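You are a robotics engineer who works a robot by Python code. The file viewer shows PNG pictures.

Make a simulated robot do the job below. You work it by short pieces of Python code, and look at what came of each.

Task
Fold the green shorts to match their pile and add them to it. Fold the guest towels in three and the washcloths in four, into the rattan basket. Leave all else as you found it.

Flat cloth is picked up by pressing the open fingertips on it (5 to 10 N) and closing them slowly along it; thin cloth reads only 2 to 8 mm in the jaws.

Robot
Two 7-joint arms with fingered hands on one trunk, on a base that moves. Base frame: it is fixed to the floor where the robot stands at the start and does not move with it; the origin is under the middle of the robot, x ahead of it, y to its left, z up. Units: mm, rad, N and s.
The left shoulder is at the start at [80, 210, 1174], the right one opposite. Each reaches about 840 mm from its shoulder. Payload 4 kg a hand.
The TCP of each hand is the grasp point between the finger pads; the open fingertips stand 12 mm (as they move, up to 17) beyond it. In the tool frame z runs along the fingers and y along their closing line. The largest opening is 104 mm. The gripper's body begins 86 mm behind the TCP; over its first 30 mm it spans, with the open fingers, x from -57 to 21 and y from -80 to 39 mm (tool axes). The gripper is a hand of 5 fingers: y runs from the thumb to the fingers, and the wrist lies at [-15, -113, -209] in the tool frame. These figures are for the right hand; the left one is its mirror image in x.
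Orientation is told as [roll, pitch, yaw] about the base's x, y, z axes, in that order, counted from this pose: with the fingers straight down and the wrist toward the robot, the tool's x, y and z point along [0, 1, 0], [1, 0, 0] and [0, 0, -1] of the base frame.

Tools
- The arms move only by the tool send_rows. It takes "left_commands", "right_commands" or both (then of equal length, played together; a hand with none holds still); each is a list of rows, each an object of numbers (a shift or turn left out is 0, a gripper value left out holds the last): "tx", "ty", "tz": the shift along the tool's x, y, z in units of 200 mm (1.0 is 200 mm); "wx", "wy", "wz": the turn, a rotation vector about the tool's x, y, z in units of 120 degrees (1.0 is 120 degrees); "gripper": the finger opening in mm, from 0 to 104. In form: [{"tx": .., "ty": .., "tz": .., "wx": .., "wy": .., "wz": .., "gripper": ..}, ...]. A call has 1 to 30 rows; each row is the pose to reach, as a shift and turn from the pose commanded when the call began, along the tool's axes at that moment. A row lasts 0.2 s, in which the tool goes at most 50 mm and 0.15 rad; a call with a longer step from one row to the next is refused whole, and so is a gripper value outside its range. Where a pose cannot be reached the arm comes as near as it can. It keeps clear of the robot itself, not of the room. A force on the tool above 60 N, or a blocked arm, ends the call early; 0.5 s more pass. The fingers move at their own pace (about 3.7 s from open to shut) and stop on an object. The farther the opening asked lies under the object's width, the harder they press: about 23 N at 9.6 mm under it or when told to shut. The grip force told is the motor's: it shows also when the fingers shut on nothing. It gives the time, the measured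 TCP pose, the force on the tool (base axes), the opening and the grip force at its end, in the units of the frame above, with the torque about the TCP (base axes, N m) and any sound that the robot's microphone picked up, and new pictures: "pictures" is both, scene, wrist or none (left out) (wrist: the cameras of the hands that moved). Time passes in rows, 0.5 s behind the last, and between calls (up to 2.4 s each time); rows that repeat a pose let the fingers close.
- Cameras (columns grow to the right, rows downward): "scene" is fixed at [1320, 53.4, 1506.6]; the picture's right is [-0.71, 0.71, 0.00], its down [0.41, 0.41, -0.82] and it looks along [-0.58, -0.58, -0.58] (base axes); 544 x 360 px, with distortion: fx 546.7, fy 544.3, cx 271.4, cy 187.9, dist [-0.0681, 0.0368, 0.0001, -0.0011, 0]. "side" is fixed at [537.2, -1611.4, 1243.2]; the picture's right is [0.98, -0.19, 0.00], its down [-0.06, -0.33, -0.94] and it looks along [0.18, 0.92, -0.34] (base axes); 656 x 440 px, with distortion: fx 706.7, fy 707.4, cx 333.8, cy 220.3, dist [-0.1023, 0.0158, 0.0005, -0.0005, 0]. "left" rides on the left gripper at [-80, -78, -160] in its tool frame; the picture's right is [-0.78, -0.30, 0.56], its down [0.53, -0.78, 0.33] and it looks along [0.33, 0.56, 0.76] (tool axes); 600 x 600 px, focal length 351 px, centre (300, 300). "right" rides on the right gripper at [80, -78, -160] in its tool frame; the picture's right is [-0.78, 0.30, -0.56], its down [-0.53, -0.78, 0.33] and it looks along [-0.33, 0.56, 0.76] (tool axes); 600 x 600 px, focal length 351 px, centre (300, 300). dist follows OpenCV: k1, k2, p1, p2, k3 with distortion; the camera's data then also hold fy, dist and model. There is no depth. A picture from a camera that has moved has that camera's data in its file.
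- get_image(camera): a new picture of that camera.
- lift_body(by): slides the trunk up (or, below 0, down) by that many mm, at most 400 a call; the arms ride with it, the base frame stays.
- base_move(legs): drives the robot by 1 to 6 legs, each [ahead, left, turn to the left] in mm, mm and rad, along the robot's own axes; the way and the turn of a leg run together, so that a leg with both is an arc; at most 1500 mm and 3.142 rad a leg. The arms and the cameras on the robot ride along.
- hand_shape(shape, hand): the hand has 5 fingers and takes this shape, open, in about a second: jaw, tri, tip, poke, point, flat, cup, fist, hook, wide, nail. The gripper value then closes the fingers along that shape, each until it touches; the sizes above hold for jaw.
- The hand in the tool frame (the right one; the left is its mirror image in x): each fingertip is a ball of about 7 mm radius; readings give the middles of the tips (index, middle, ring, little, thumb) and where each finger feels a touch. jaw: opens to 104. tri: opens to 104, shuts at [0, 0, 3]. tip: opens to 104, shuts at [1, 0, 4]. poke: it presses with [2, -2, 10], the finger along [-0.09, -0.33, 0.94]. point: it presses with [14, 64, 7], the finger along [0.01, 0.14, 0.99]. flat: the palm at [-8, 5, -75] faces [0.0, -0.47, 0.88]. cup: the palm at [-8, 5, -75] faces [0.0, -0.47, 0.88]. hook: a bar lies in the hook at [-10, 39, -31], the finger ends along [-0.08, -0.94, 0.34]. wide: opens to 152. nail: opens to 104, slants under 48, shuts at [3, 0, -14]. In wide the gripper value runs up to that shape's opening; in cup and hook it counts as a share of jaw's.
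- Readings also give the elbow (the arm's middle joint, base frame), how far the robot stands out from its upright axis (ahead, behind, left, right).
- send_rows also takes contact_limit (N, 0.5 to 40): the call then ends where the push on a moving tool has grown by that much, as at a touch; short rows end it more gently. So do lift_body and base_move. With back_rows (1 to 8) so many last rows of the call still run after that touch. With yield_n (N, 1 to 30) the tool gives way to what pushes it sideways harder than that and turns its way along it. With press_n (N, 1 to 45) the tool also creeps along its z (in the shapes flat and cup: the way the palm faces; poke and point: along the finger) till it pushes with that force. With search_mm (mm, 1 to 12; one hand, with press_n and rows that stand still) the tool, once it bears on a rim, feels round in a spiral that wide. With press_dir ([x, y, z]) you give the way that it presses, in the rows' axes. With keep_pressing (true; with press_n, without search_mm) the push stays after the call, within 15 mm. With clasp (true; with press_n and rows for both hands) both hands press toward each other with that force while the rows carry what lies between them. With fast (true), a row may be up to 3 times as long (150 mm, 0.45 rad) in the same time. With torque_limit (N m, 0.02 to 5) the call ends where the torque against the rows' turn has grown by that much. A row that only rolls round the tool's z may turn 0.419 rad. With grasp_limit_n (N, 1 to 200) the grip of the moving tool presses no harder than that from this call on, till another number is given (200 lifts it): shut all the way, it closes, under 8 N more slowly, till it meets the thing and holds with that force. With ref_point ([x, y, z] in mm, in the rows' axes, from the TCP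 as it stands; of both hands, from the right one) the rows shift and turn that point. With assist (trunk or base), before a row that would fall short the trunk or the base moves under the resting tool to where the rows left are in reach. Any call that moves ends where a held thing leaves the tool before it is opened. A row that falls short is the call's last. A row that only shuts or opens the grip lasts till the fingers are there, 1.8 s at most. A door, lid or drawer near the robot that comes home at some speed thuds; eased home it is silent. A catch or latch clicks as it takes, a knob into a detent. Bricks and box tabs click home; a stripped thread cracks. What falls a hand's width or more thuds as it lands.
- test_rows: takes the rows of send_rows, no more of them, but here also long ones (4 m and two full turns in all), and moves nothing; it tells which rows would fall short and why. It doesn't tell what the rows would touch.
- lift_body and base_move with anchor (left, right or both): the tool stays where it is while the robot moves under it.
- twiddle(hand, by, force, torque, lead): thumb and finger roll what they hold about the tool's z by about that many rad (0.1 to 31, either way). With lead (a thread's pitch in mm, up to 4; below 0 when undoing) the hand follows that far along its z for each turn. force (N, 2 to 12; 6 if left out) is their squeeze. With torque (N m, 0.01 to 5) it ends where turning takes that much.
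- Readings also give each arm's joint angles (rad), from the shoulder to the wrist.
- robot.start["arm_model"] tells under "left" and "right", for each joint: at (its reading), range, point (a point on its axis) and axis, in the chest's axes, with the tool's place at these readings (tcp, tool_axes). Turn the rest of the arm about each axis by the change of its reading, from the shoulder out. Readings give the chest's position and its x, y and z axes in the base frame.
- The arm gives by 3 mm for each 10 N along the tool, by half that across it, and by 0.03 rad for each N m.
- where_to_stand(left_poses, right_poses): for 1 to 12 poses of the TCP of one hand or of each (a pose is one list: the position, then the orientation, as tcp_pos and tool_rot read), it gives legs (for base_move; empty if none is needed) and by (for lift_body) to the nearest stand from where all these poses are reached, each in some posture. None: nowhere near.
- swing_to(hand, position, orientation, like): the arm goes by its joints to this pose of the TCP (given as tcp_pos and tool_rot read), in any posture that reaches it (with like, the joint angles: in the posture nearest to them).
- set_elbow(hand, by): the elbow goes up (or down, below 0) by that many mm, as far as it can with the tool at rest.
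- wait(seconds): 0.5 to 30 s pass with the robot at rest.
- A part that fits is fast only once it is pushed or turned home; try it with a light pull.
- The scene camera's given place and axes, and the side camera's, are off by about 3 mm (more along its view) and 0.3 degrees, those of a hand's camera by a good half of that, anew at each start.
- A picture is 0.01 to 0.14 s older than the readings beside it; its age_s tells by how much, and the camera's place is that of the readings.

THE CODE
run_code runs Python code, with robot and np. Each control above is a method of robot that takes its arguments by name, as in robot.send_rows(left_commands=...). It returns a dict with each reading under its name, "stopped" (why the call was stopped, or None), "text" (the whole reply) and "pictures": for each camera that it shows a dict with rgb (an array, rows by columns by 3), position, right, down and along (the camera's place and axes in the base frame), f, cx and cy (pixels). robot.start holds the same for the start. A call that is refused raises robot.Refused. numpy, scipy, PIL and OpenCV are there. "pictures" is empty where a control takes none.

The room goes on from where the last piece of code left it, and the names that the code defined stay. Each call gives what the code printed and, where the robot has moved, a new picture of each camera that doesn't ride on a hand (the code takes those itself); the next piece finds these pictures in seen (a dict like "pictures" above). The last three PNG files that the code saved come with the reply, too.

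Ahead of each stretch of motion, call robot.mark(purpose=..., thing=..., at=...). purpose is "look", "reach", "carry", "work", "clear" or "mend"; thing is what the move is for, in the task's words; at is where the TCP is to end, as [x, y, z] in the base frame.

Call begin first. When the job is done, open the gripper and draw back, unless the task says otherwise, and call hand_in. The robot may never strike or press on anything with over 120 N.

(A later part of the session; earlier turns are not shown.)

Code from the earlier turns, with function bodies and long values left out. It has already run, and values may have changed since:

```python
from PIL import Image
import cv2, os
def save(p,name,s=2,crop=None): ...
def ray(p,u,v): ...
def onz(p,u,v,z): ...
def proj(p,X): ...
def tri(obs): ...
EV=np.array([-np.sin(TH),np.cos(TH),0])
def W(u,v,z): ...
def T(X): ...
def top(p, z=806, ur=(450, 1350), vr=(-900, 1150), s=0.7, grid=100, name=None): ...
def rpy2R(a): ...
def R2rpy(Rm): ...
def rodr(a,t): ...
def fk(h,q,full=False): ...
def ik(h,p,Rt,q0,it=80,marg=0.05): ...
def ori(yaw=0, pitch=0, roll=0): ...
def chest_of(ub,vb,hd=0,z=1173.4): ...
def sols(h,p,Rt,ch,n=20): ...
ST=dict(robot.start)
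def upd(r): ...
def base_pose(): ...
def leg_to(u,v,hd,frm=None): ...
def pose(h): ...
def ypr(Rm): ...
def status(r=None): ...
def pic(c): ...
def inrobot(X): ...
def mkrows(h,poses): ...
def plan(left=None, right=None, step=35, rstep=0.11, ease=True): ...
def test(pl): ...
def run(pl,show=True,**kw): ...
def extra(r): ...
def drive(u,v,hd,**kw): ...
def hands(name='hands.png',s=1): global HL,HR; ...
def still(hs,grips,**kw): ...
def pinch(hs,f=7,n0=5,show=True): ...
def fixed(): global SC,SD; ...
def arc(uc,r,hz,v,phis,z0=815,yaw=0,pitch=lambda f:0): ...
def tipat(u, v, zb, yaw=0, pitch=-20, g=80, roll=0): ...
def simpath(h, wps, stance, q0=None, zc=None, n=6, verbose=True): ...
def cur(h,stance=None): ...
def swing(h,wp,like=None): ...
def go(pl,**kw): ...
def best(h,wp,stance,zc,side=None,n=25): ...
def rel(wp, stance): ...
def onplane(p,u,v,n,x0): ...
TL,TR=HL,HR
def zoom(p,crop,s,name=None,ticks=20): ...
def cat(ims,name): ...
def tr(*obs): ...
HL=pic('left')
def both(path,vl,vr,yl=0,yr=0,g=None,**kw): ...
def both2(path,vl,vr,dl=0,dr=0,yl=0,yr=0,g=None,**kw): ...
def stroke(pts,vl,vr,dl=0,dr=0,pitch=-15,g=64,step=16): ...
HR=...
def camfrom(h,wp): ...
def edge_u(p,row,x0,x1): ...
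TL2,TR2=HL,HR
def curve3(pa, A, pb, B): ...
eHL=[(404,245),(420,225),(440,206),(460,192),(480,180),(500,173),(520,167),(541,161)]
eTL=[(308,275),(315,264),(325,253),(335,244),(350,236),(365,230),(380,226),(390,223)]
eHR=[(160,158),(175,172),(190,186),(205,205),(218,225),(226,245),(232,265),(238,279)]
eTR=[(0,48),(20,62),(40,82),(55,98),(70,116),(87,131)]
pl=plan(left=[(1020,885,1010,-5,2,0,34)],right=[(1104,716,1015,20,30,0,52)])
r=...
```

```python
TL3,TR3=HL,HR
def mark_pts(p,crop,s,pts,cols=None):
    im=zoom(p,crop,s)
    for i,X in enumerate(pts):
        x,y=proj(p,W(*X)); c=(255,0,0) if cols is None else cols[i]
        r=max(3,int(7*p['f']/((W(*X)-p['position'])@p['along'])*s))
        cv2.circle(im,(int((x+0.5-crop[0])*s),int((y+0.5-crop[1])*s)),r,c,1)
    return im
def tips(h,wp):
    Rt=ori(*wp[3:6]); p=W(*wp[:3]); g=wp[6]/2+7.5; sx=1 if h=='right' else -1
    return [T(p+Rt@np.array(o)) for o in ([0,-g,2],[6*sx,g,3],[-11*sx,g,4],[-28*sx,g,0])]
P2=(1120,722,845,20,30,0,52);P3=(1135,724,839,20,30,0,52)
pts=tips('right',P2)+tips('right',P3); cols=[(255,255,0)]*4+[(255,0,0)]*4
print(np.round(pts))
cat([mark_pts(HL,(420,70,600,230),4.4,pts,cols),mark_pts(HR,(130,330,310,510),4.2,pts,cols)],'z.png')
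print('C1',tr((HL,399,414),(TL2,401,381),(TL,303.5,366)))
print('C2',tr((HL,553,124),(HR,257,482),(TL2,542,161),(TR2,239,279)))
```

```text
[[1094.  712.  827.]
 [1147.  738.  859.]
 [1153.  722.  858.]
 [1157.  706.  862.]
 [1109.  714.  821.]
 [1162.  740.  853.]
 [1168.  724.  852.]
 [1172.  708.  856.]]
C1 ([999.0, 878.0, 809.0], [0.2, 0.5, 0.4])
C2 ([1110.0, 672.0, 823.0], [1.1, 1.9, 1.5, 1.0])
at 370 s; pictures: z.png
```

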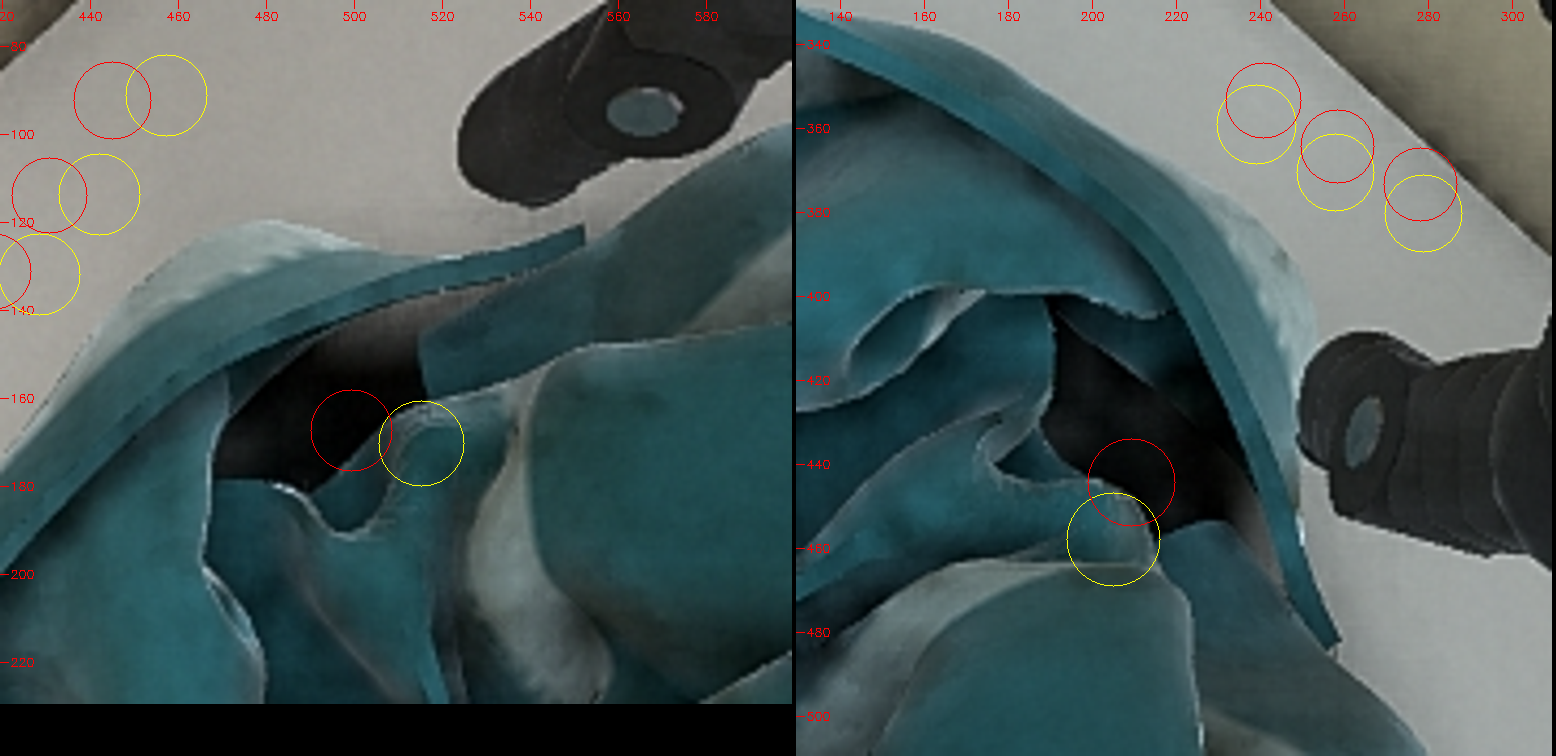

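```python
for px in [(399,414),(394,370),(388,330),(381,290),(377,260),(440,411),(480,409),(520,395)]:
    print(px,T(onz(HL,*px,809)).round())
print(tr((HL,377,262),(TL2,392,268)))
LP=(1033,850,819,-5,2,0,33)
im=top(HL,809,(960,1140),(740,910),4,20)
for X in tips('left',LP): cv2.circle(im,(int((910-X[1])*4),int((1140-X[0])*4)),28,(255,0,0),1)
Image.fromarray(im).save('z.png')
pl=plan(left=[(1026,866,865,-5,2,0),(1031,853,838,-5,2,0),LP[:6]],right=[(1116,718,870,20,30,0),(1123,718,850,20,30,0),(1137,719,842,20,30,0)],step=14)
test(pl);
```

```text
(399, 414) [998. 878. 809.]
(394, 370) [1027.  864.  809.]
(388, 330) [1057.  852.  809.]
(381, 290) [1091.  839.  809.]
(377, 260) [1119.  827.  809.]
(440, 411) [986. 852. 809.]
(480, 409) [976. 830. 809.]
(520, 395) [971. 805. 809.]
([1066.0, 824.0, 879.0], [0.7, 0.7])
9 rows: every row is in reach
left fingertips at the last pose, as now bent (base frame): [[1313.0, 321.0, 815.0], [1322.0, 336.0, 815.0], [1331.0, 350.0, 818.0], [1339.0, 363.0, 831.0], [1274.0, 351.0, 814.0]]
right fingertips at the last pose, as now bent (base frame): [[1365.0, 180.0, 854.0], [1364.0, 163.0, 854.0], [1360.0, 146.0, 858.0], [1355.0, 132.0, 869.0], [1306.0, 179.0, 821.0]]
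at 370 s; pictures: scene, side, z.png
```

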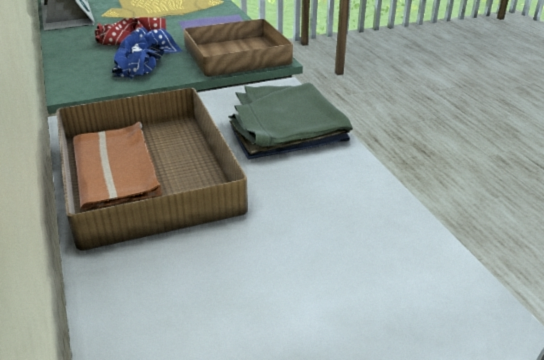

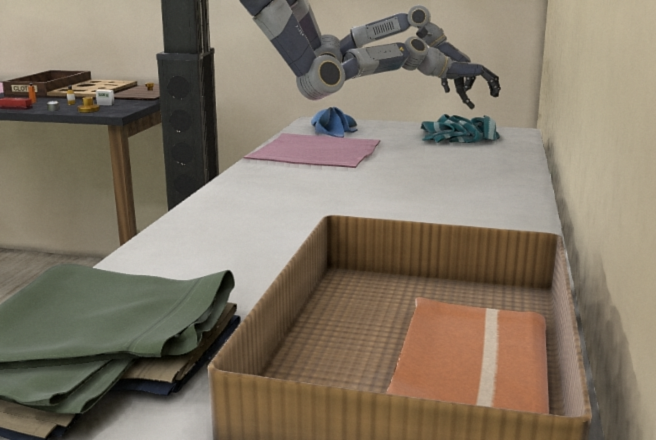

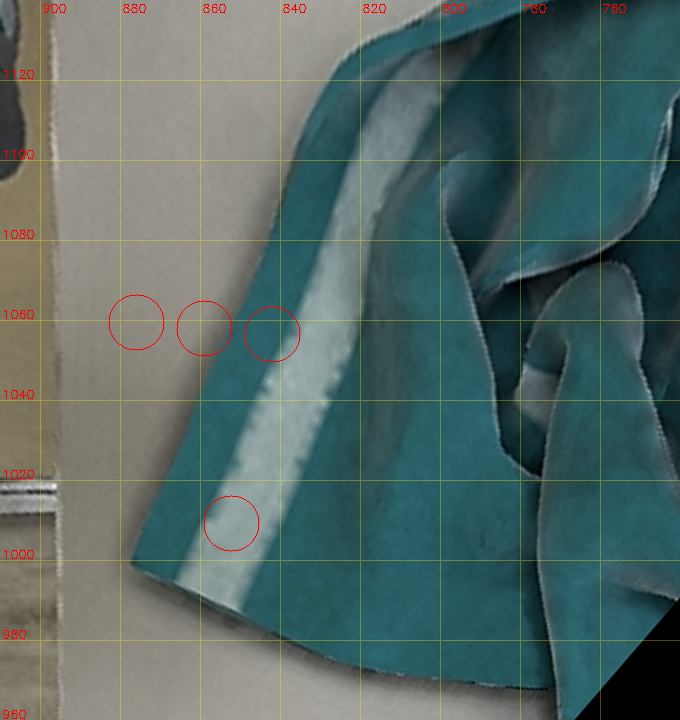

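```python
LP=(1019,839,820,-5,2,0,33)
pl=plan(left=[(1018,855,865,-5,2,0),(1019,843,838,-5,2,0),LP[:6]],right=[(1116,718,870,20,30,0),(1123,718,850,20,30,0),(1137,719,842,20,30,0)],step=14)
r=go(pl)
hands('h.png',1.3)
```

```text
t 372.9 base [446.9 539.4   7.7] chest z 1235.3
l [1019.6  839.7  819.3] ypr [-5.2  2.3 -0.1] F [ 0.5  0.3 -2.7] w 33.5 g 0.0 elb [600. 863. 975.] q [ 0.57  0.57 -0.72  1.24  0.46 -1.   -0.14]
r [1137.4  719.3  840.8] ypr [19.7 29.9 -0.1] F [ 0.6 -0.5  0.5] w 51.1 g 0.1 elb [ 741.  424. 1017.] q [-0.33  0.82 -0.55  0.59 -0.71 -0.44  1.24]
  | left joints allow a turn about the tool's z of: [1.396, -2.094]
  | right joints allow a turn about the tool's z of: [0.698, -0.349]
at 373 s; pictures: scene, side, h.png
```

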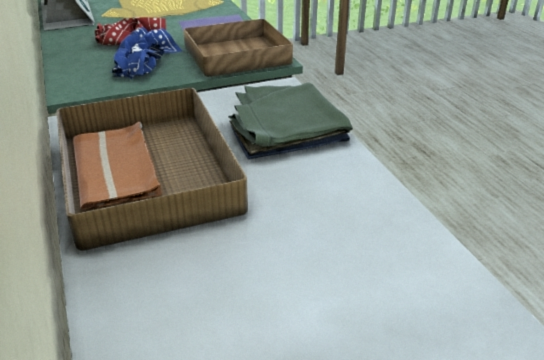

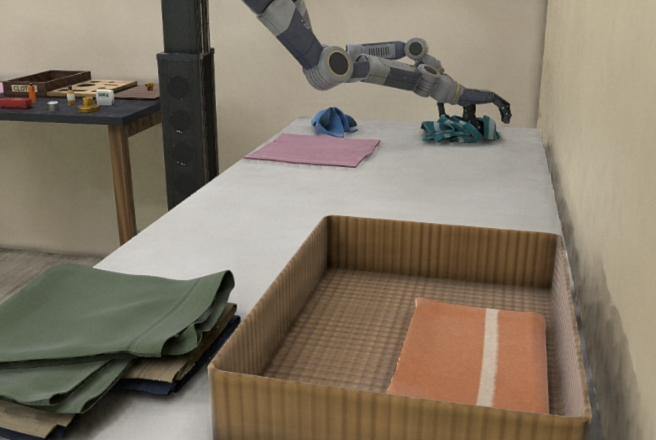

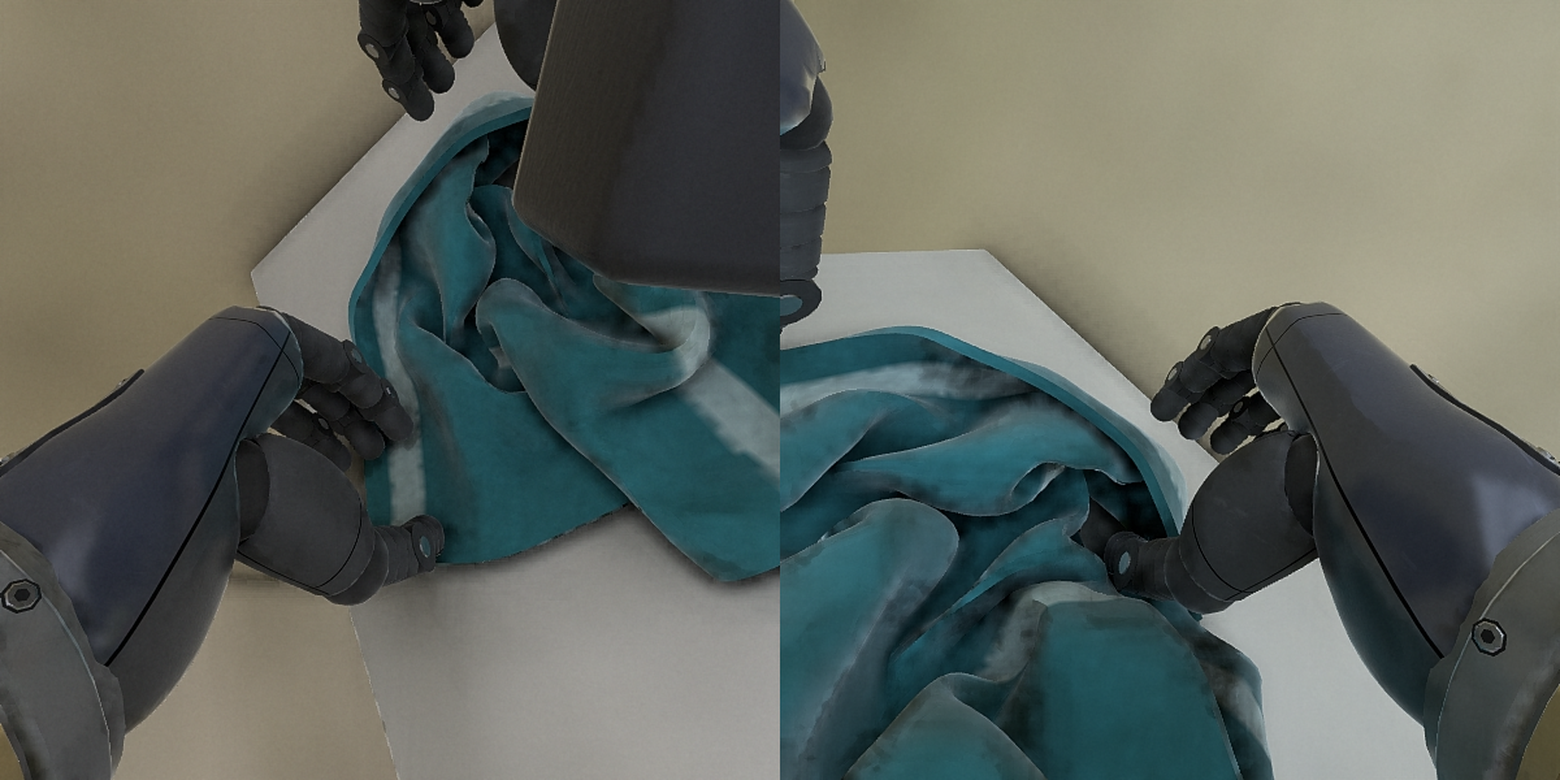

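```python
r=still(['right'],[40,28,16,6,0,0]); status(r); extra(r)
r=pinch(['left'],f=8,n0=4)
hands('h.png',1.3)
```

```text
t 375.8 base [446.9 539.4   7.7] chest z 1235.3
l [1019.7  839.9  819.3] ypr [-5.2  2.3 -0.1] F [ 0.5  0.3 -2.6] w 33.5 g 0.0 elb [600. 863. 975.] q [ 0.57  0.57 -0.72  1.24  0.46 -1.   -0.14]
r [1137.4  719.3  840.8] ypr [19.7 29.9 -0.1] F [ 0.5 -0.6  0.6] w 8.2 g 23.1 elb [ 741.  424. 1017.] q [-0.33  0.82 -0.55  0.59 -0.71 -0.44  1.24]
  | left_mean force: [0.55, 0.06, -2.64]
  | right_mean force: [0.25, -0.67, 0.52]
  | right joints allow a turn about the tool's z of: [0.698, -0.349]
pressed [([1021.3, 839.6, 813.5], 9.4)] None
t 380.3 base [446.9 539.4   7.7] chest z 1235.3
l [1022.3  839.8  811.5] ypr [-5.3  2.9  0. ] F [0.2 0.2 8.4] w 6.6 g 22.5 elb [601. 862. 974.] q [ 0.56  0.57 -0.71  1.2   0.46 -0.96 -0.16]
r [1137.1  719.1  841.4] ypr [19.7 30.   0. ] F [ 1.1 -0.6  0.1] w 7.4 g 22.9 elb [ 741.  424. 1018.] q [-0.33  0.82 -0.55  0.58 -0.71 -0.44  1.25]
  | left_mean force: [0.92, 0.33, 7.37]
  | right_mean force: [0.59, -1.16, -0.03]
  | left joints allow a turn about the tool's z of: [1.396, -2.094]
at 380 s; pictures: scene, side, h.png
```

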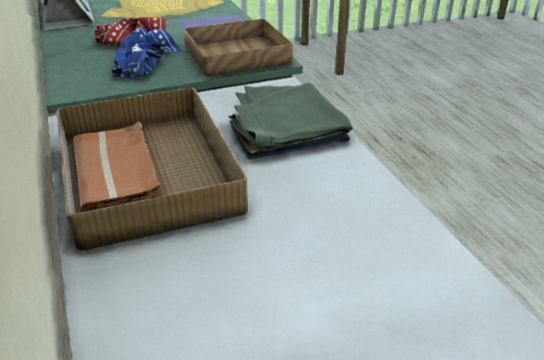

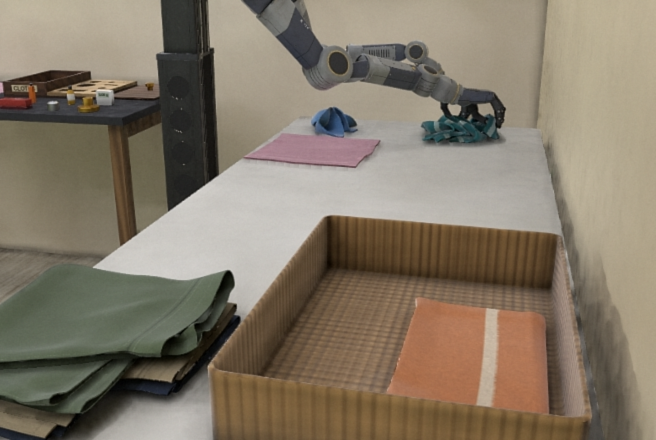

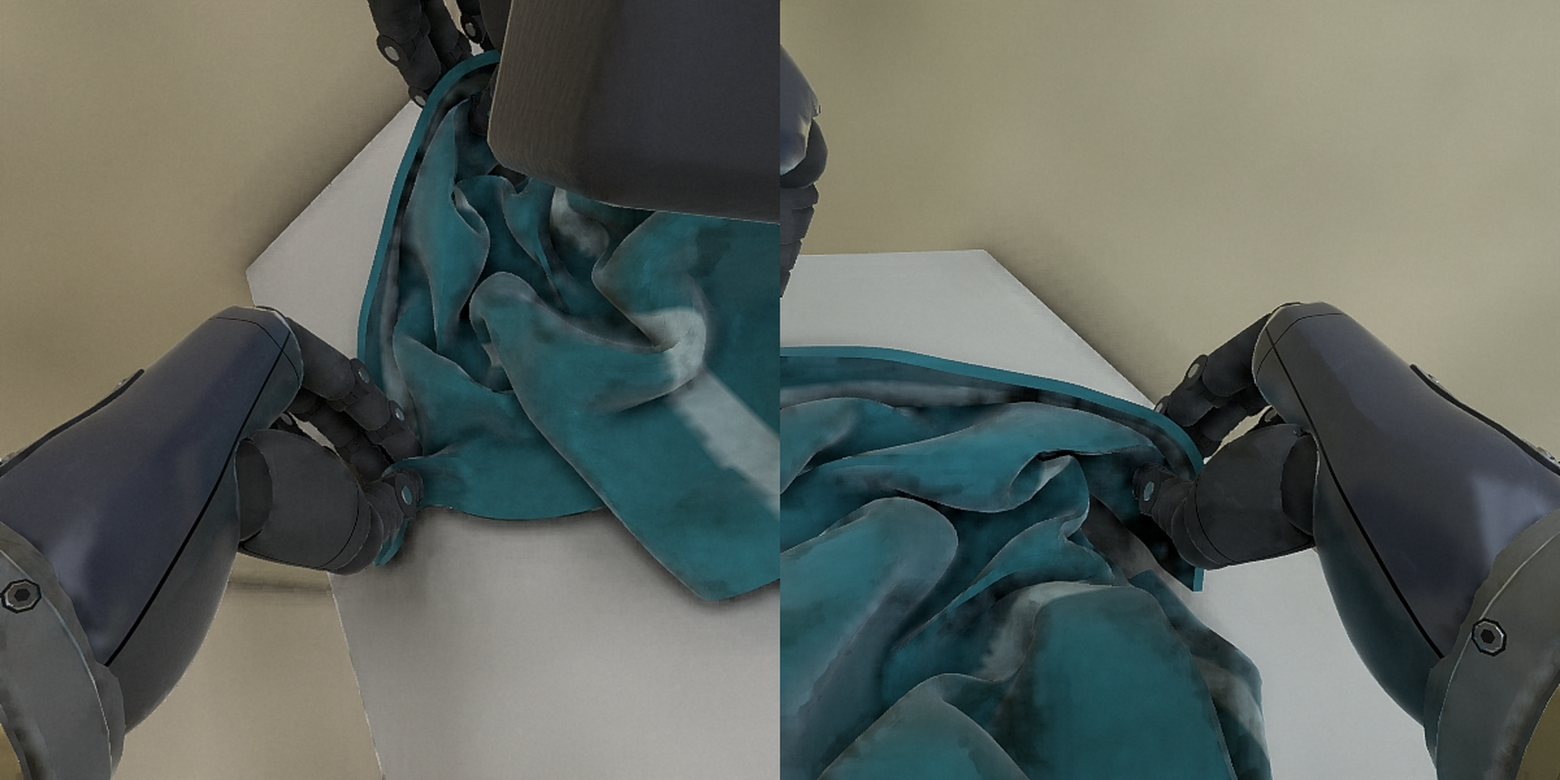

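```python
robot.mark(purpose='carry',thing='teal guest towel',at=[float(x) for x in W(900,600,1350)])
r=upd(robot.lift_body(by=220)); status(r); extra(r)
hands('h.png',1.3)
```

```text
t 383.6 base [446.9 539.4   7.7] chest z 1455.3
l [1021.   840.  1024.3] ypr [-5.2  2.2 -0.1] F [-0.5  1.2 -0.1] w 1.2 g 23.2 elb [ 599.  861. 1193.] q [ 0.56  0.56 -0.71  1.2   0.46 -0.96 -0.16]
r [1138.   719.2 1060.1] ypr [19.8 29.9 -0.1] F [-0.3 -0.9 -0.5] w 7.4 g 23.2 elb [ 742.  423. 1237.] q [-0.33  0.82 -0.56  0.59 -0.7  -0.44  1.25]
at 384 s; pictures: scene, side, h.png
```

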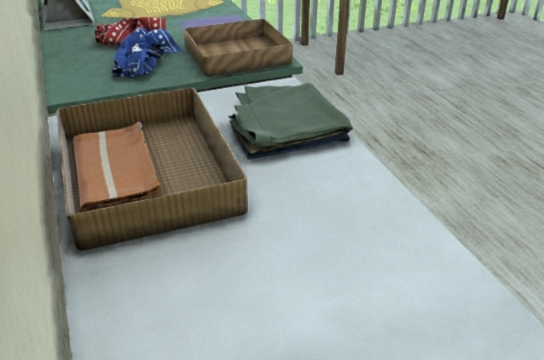

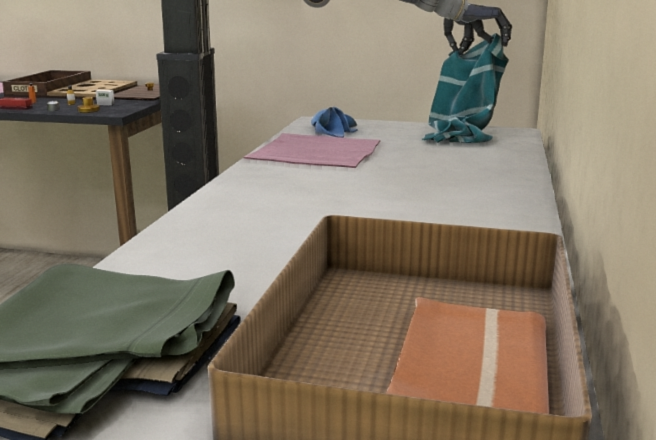

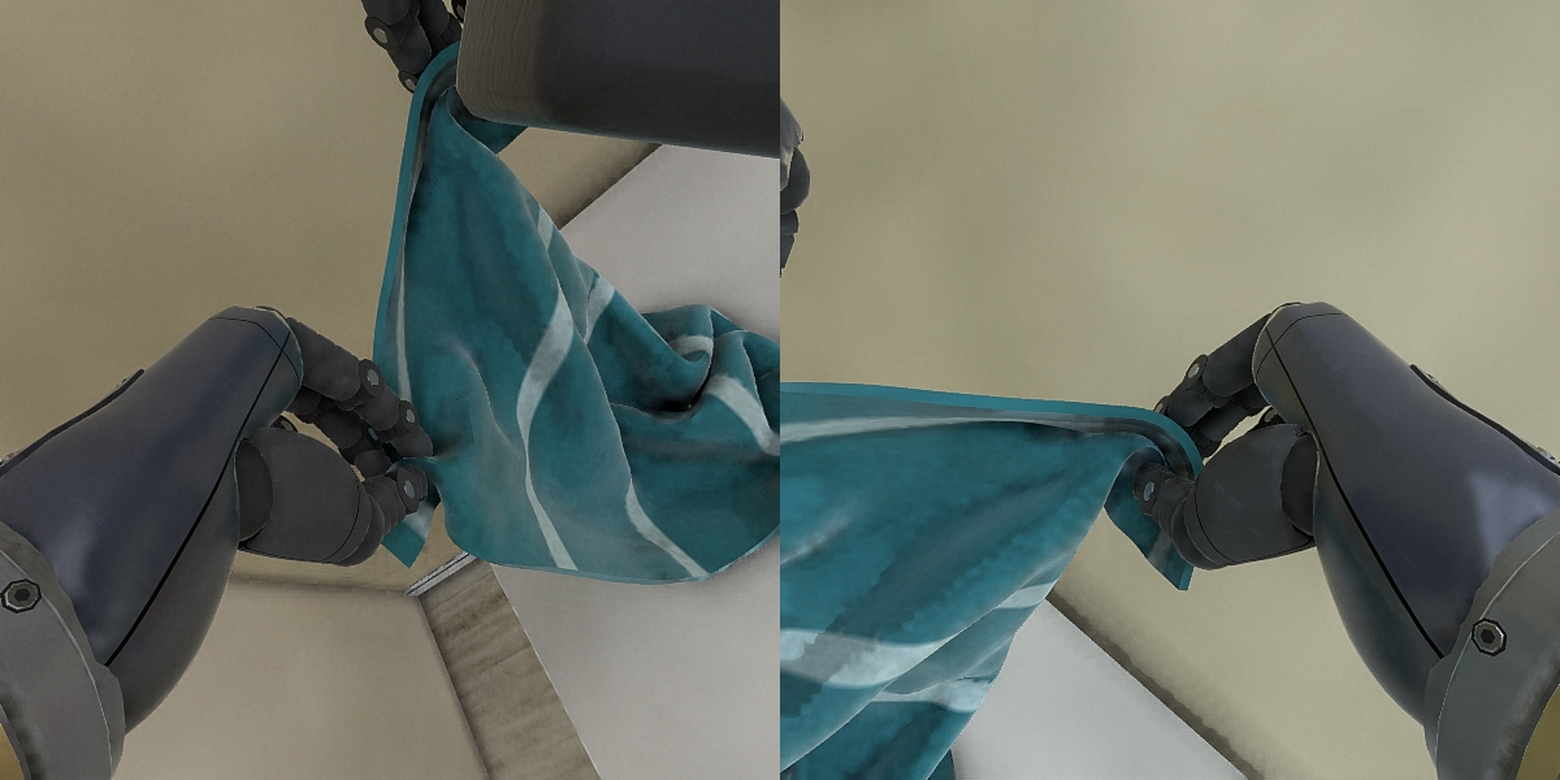

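```python
cat([zoom(HL,(250,260,400,450),5),zoom(HR,(220,280,370,470),5)],'z.png')
fixed(); zoom(SD,(400,0,540,160),6,'z2.png')
print({k:v for k,v in ST.items() if 'left' in k and ('tip' in k or 'touch' in k or 'feel' in k)})
print(r['text'])
```

```text
{'left_fingertips': [[-10.4, 9.3, 3.9], [9.9, 6.8, 4.1], [28.2, 2.1, 1.0], [42.8, 4.0, -12.5], [-2.3, -4.1, -0.1]], 'left_touch': [None, None, None, None, [-4.1, -33.9, 12.9]]}
time_s: 383.6
left_tcp_pos: [1279.2, 334.3, 1024.3]
left_tool_rot: [-0.002, -0.038, -0.524]
left_ft_force: [0.0, 1.3, -0.1]
left_moment: [-0.02, 0.25, -0.06]
left_gripper_width: 1.2
left_grasp_force: 23.2
left_shape: jaw
left_fingertips: [[-10.4, 9.3, 3.9], [9.9, 6.8, 4.1], [28.2, 2.1, 1.0], [42.8, 4.0, -12.5], [-2.3, -4.1, -0.1]]
left_joint angles: [0.559, 0.56, -0.714, 1.196, 0.456, -0.955, -0.159]
left_elbow: [905.0, 530.0, 1193.0]
right_tcp_pos: [1334.7, 175.6, 1060.1]
right_tool_rot: [-0.002, -0.522, -0.087]
right_ft_force: [-0.7, -0.7, -0.5]
right_moment: [-0.11, 0.03, 0.19]
right_gripper_width: 7.4
right_grasp_force: 23.2
right_shape: jaw
right_fingertips: [[4.9, 11.7, 4.1], [-10.9, 9.4, 3.1], [-28.2, 6.4, 0.6], [-41.8, 8.3, -12.5], [1.6, -4.3, 0.2]]
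right_joint angles: [-0.326, 0.815, -0.564, 0.588, -0.705, -0.44, 1.25]
right_elbow: [851.0, 73.0, 1237.0]
trunk travel left (down, up): [-830.0, 10.0]
robot x, y, heading: [631.9, 302.2, -0.299]
stands out: [750.0, 270.0, 360.0, 290.0]
chest position: [633.7, 301.5, 1455.3]
chest axes: [[0.956, -0.2932, -0.0034], [0.2932, 0.956, -0.0009], [0.0035, -0.0001, 1.0]]
at 385 s; pictures: z.png, z2.png
```

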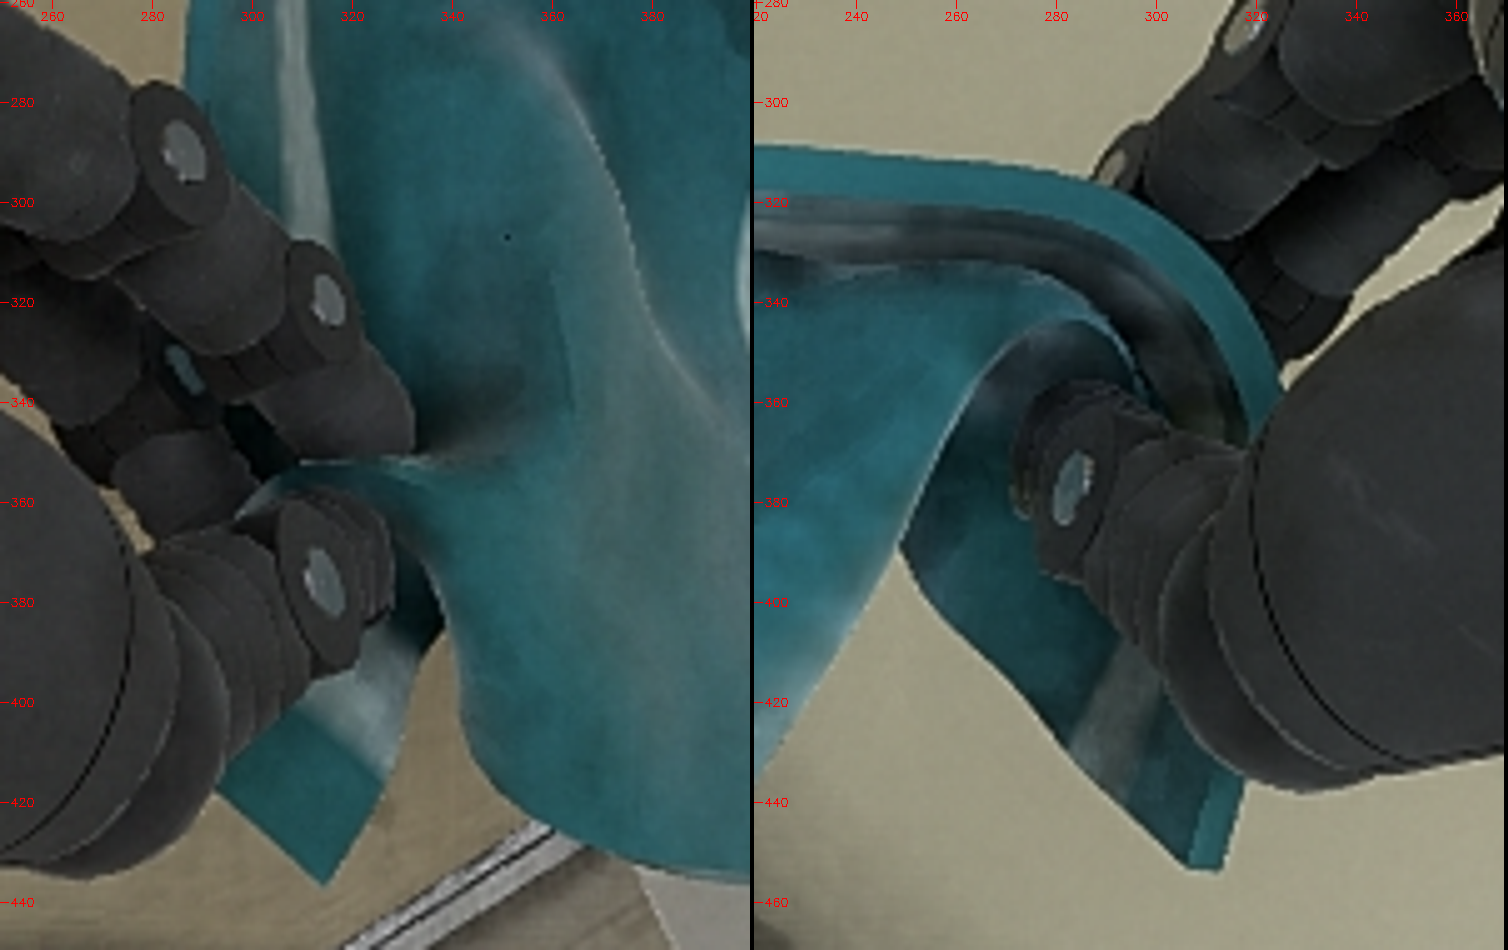

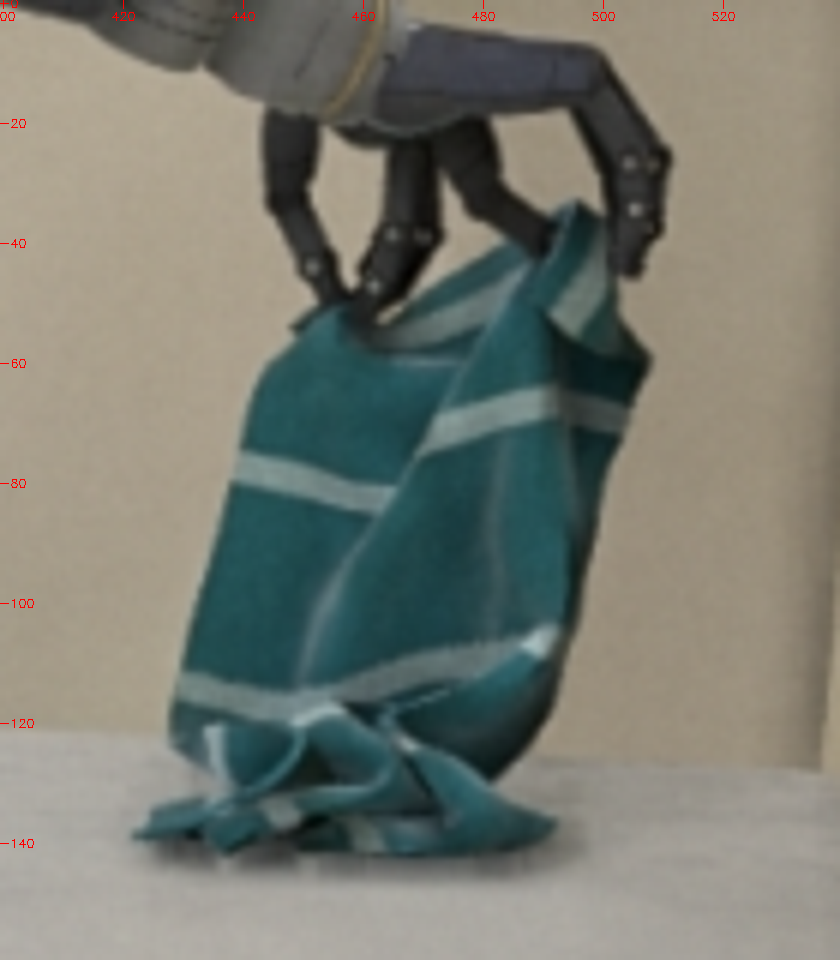

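```python
pl=plan(left=[(995,800,1190,-18,5,0),(940,740,1305,-28,8,0),(881,688,1348,-32,10,0)],right=[(1075,645,1200,16,22,0),(985,570,1305,13,16,0),(905,512,1348,12,14,0)],step=32)
r=go(pl)
hands('h.png',1.3)
```

```text
t 388.8 base [446.9 539.4   7.7] chest z 1455.5
l [ 880.8  685.4 1348.7] ypr [-32.    9.8   0.3] F [ 0.4  1.2 -0.8] w 1.2 g 23.3 elb [ 685.  904. 1275.] q [ 0.48  0.98 -0.61  2.05  0.94 -1.81  0.18]
r [ 905.   509.7 1348.4] ypr [12.2 14.2  0. ] F [-0.7 -0.6  0.9] w 6.6 g 22.9 elb [ 800.  261. 1306.] q [ 0.38  1.09 -0.89  2.19  0.46 -2.01  0.87]
  | left joints allow a turn about the tool's z of: [2.793, -1.92]
  | right joints allow a turn about the tool's z of: [1.047, -3.491]
at 389 s; pictures: scene, side, h.png
```

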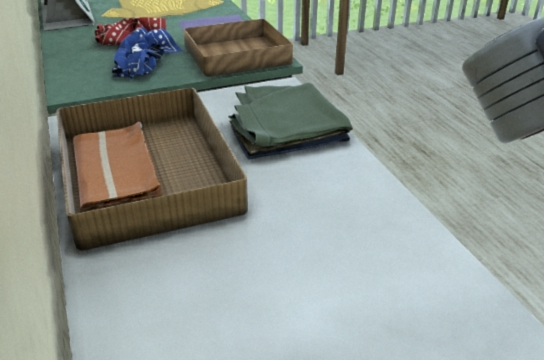

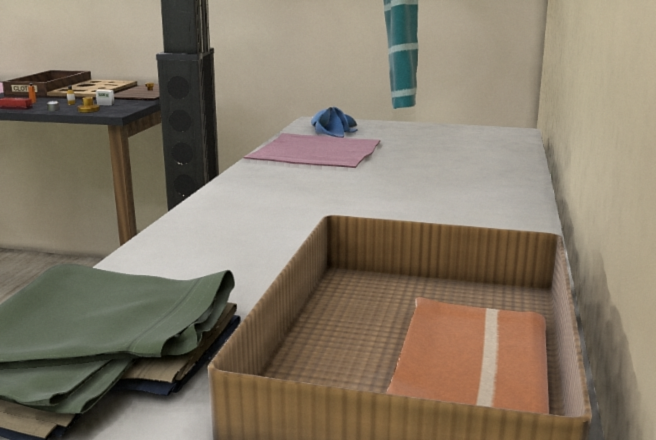

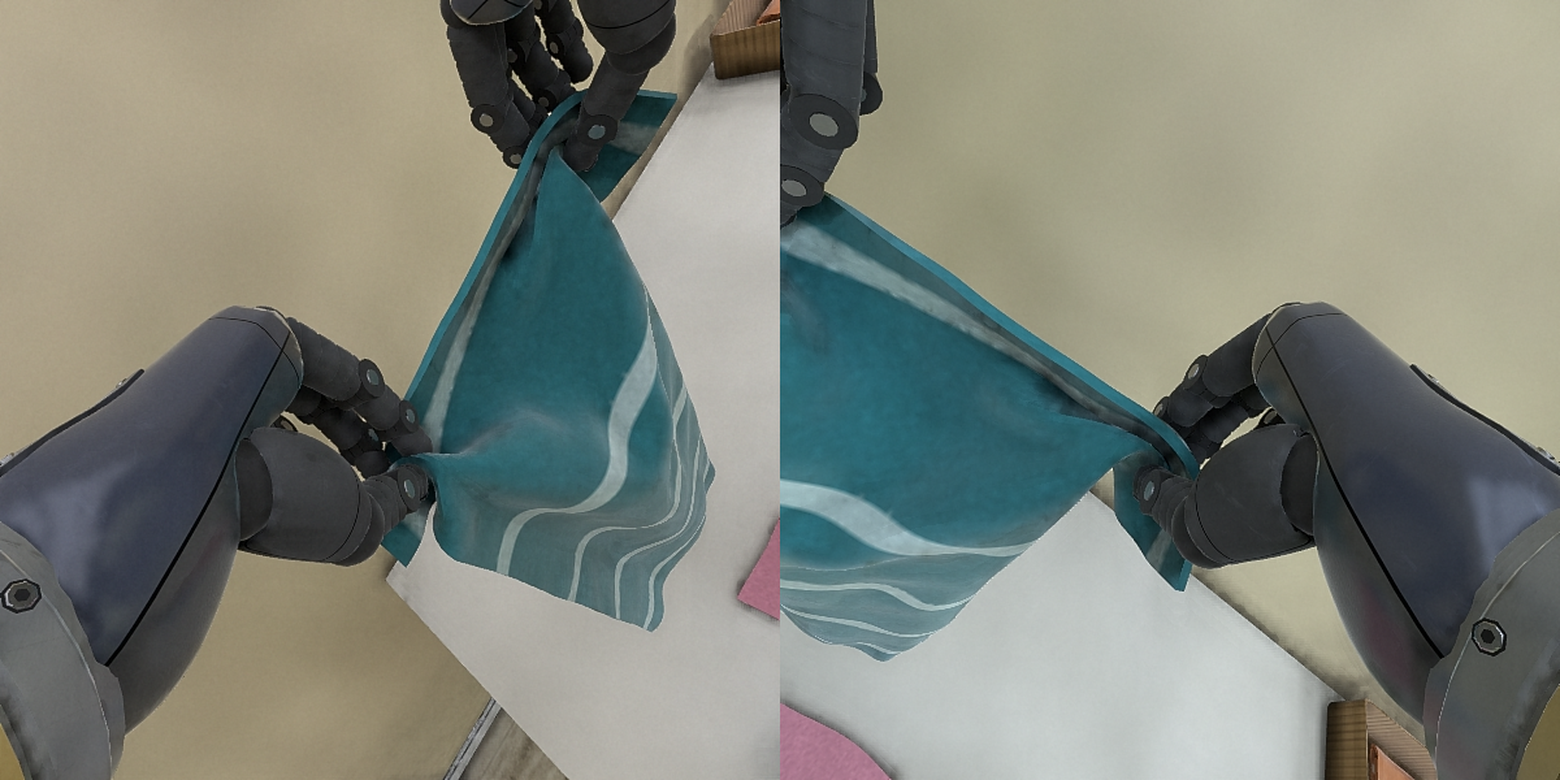

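```python
fixed()
cat([zoom(SD,(360,0,450,130),6),zoom(HL,(380,200,600,520),2.45),zoom(HR,(0,350,260,540),3)],'z.png')
print('left bottom corner',tr((HL,503,485),(SD,392,105)))
for px in [(392,106),(403,108),(415,106)]:
    print(px,[T(onplane(SD,*px,EV,W(0,v,0))).round() for v in (480,720)])
```

```text
left bottom corner ([864.0, 693.0, 891.0], [8.0, 8.0])
(392, 106) [array([890., 480., 926.]), array([852., 720., 881.])]
(403, 108) [array([917., 480., 922.]), array([883., 720., 877.])]
(415, 106) [array([947., 480., 928.]), array([917., 720., 884.])]
at 391 s; pictures: z.png
```

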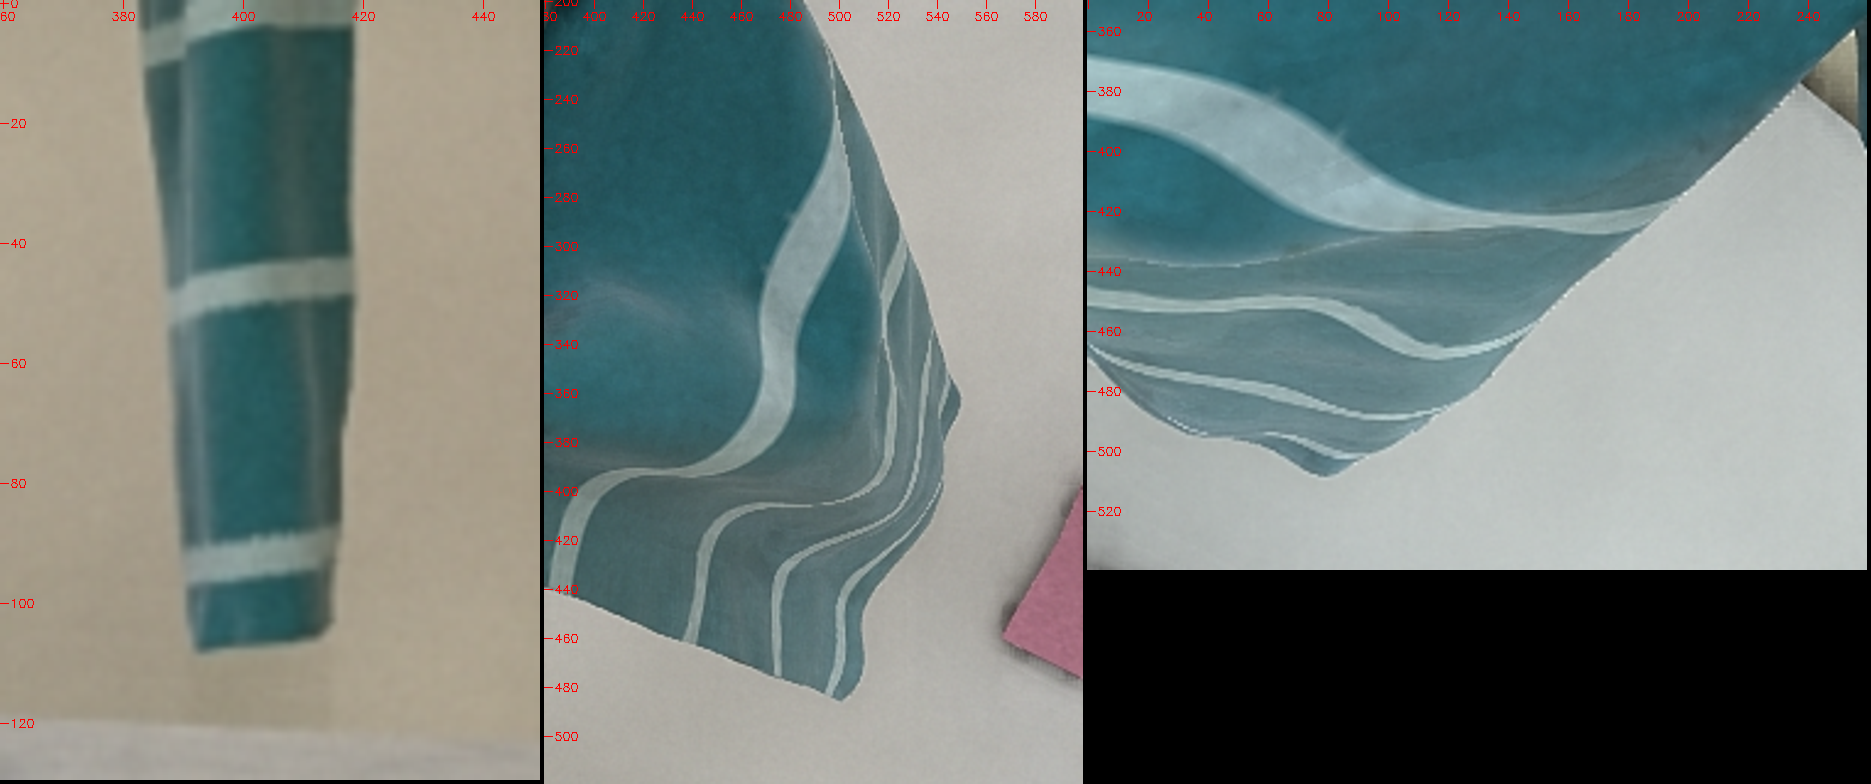

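```python
robot.mark(purpose='carry',thing='teal guest towel',at=[float(x) for x in W(575,-20,1348)])
drive(125,-20,0)
hands('h.png',1.3)
```

```text
t 395.6 base [126.8 -26.1   0.2] chest z 1455.5
l [ 578.9   62.6 1348.2] ypr [-39.6   9.8   0.3] F [-2.2  1.7 -2.6] w 1.2 g 23.3 elb [ 414.  306. 1275.] q [ 0.48  0.98 -0.61  2.05  0.93 -1.81  0.18]
r [ 580.1 -114.4 1348.5] ypr [ 4.6 14.2 -0. ] F [-1.  -0.2 -0.3] w 6.6 g 23.3 elb [ 443. -347. 1306.] q [ 0.38  1.09 -0.89  2.19  0.46 -2.01  0.87]
at 396 s; pictures: scene, side, h.png
```

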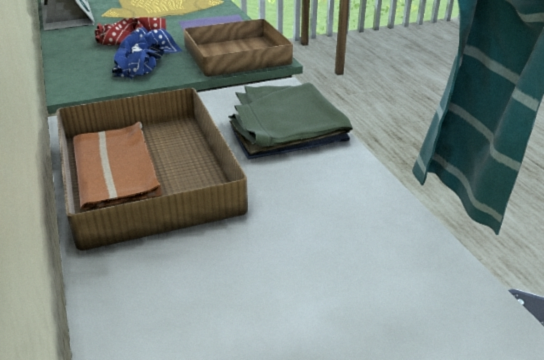

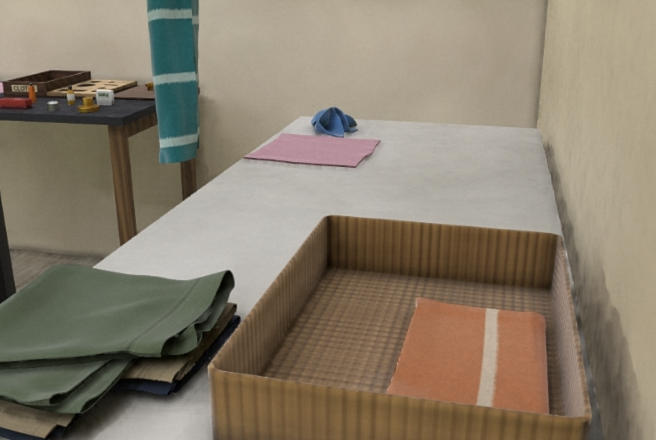

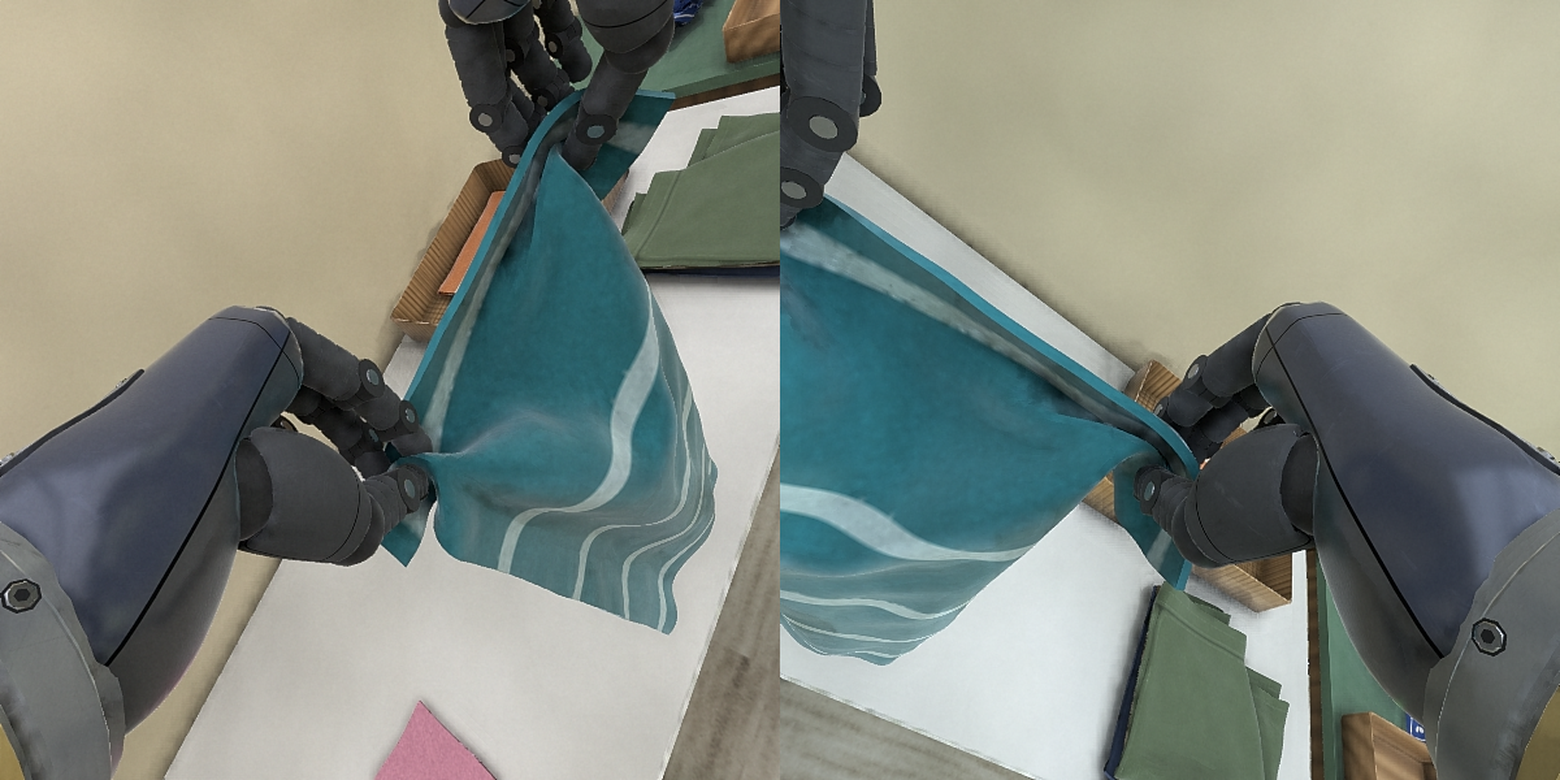

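```python
fixed()
cat([zoom(SC,(390,0,544,250),3.6),zoom(SD,(130,0,220,180),5)],'z.png')
```

```text
at 398 s; pictures: z.png
```

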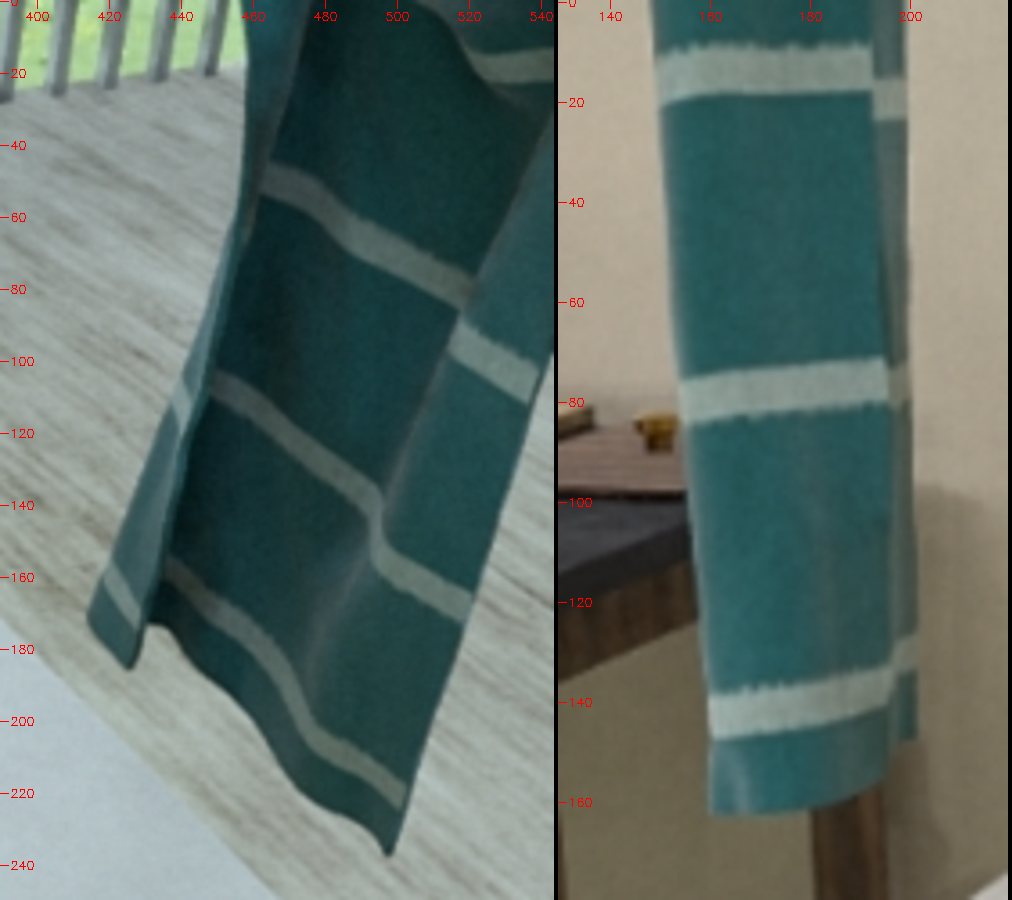

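```python
for ro in (25,-25):
    Rt=ori(0,10,ro); print(ro,'little side',T(Rt@np.array([-50,0,0.])).round(),'wrist',T(Rt@np.array([-15,-113,-209.])).round())
sg=1 if T(ori(0,10,25)@np.array([-50,0,0.]))[2]>0 else -1
pl=plan(left=[(580,64,1305,-42,8,0)],right=[(582,-114,1300,-6,10,sg*28)],step=14,rstep=0.08)
test(pl);
```

```text
25 little side [  4. -45. -21.] wrist [-143. -102.  161.]
-25 little side [ -4. -45.  21.] wrist [-145.   75.  173.]
9 rows: every row is in reach
left fingertips at the last pose, as now bent (base frame): [[549.0, -197.0, 1302.0], [566.0, -186.0, 1301.0], [581.0, -174.0, 1304.0], [595.0, -169.0, 1317.0], [550.0, -182.0, 1303.0]]
right fingertips at the last pose, as now bent (base frame): [[492.0, -350.0, 1296.0], [482.0, -360.0, 1304.0], [470.0, -368.0, 1313.0], [466.0, -374.0, 1331.0], [476.0, -344.0, 1298.0]]
at 399 s; pictures: scene, side
```

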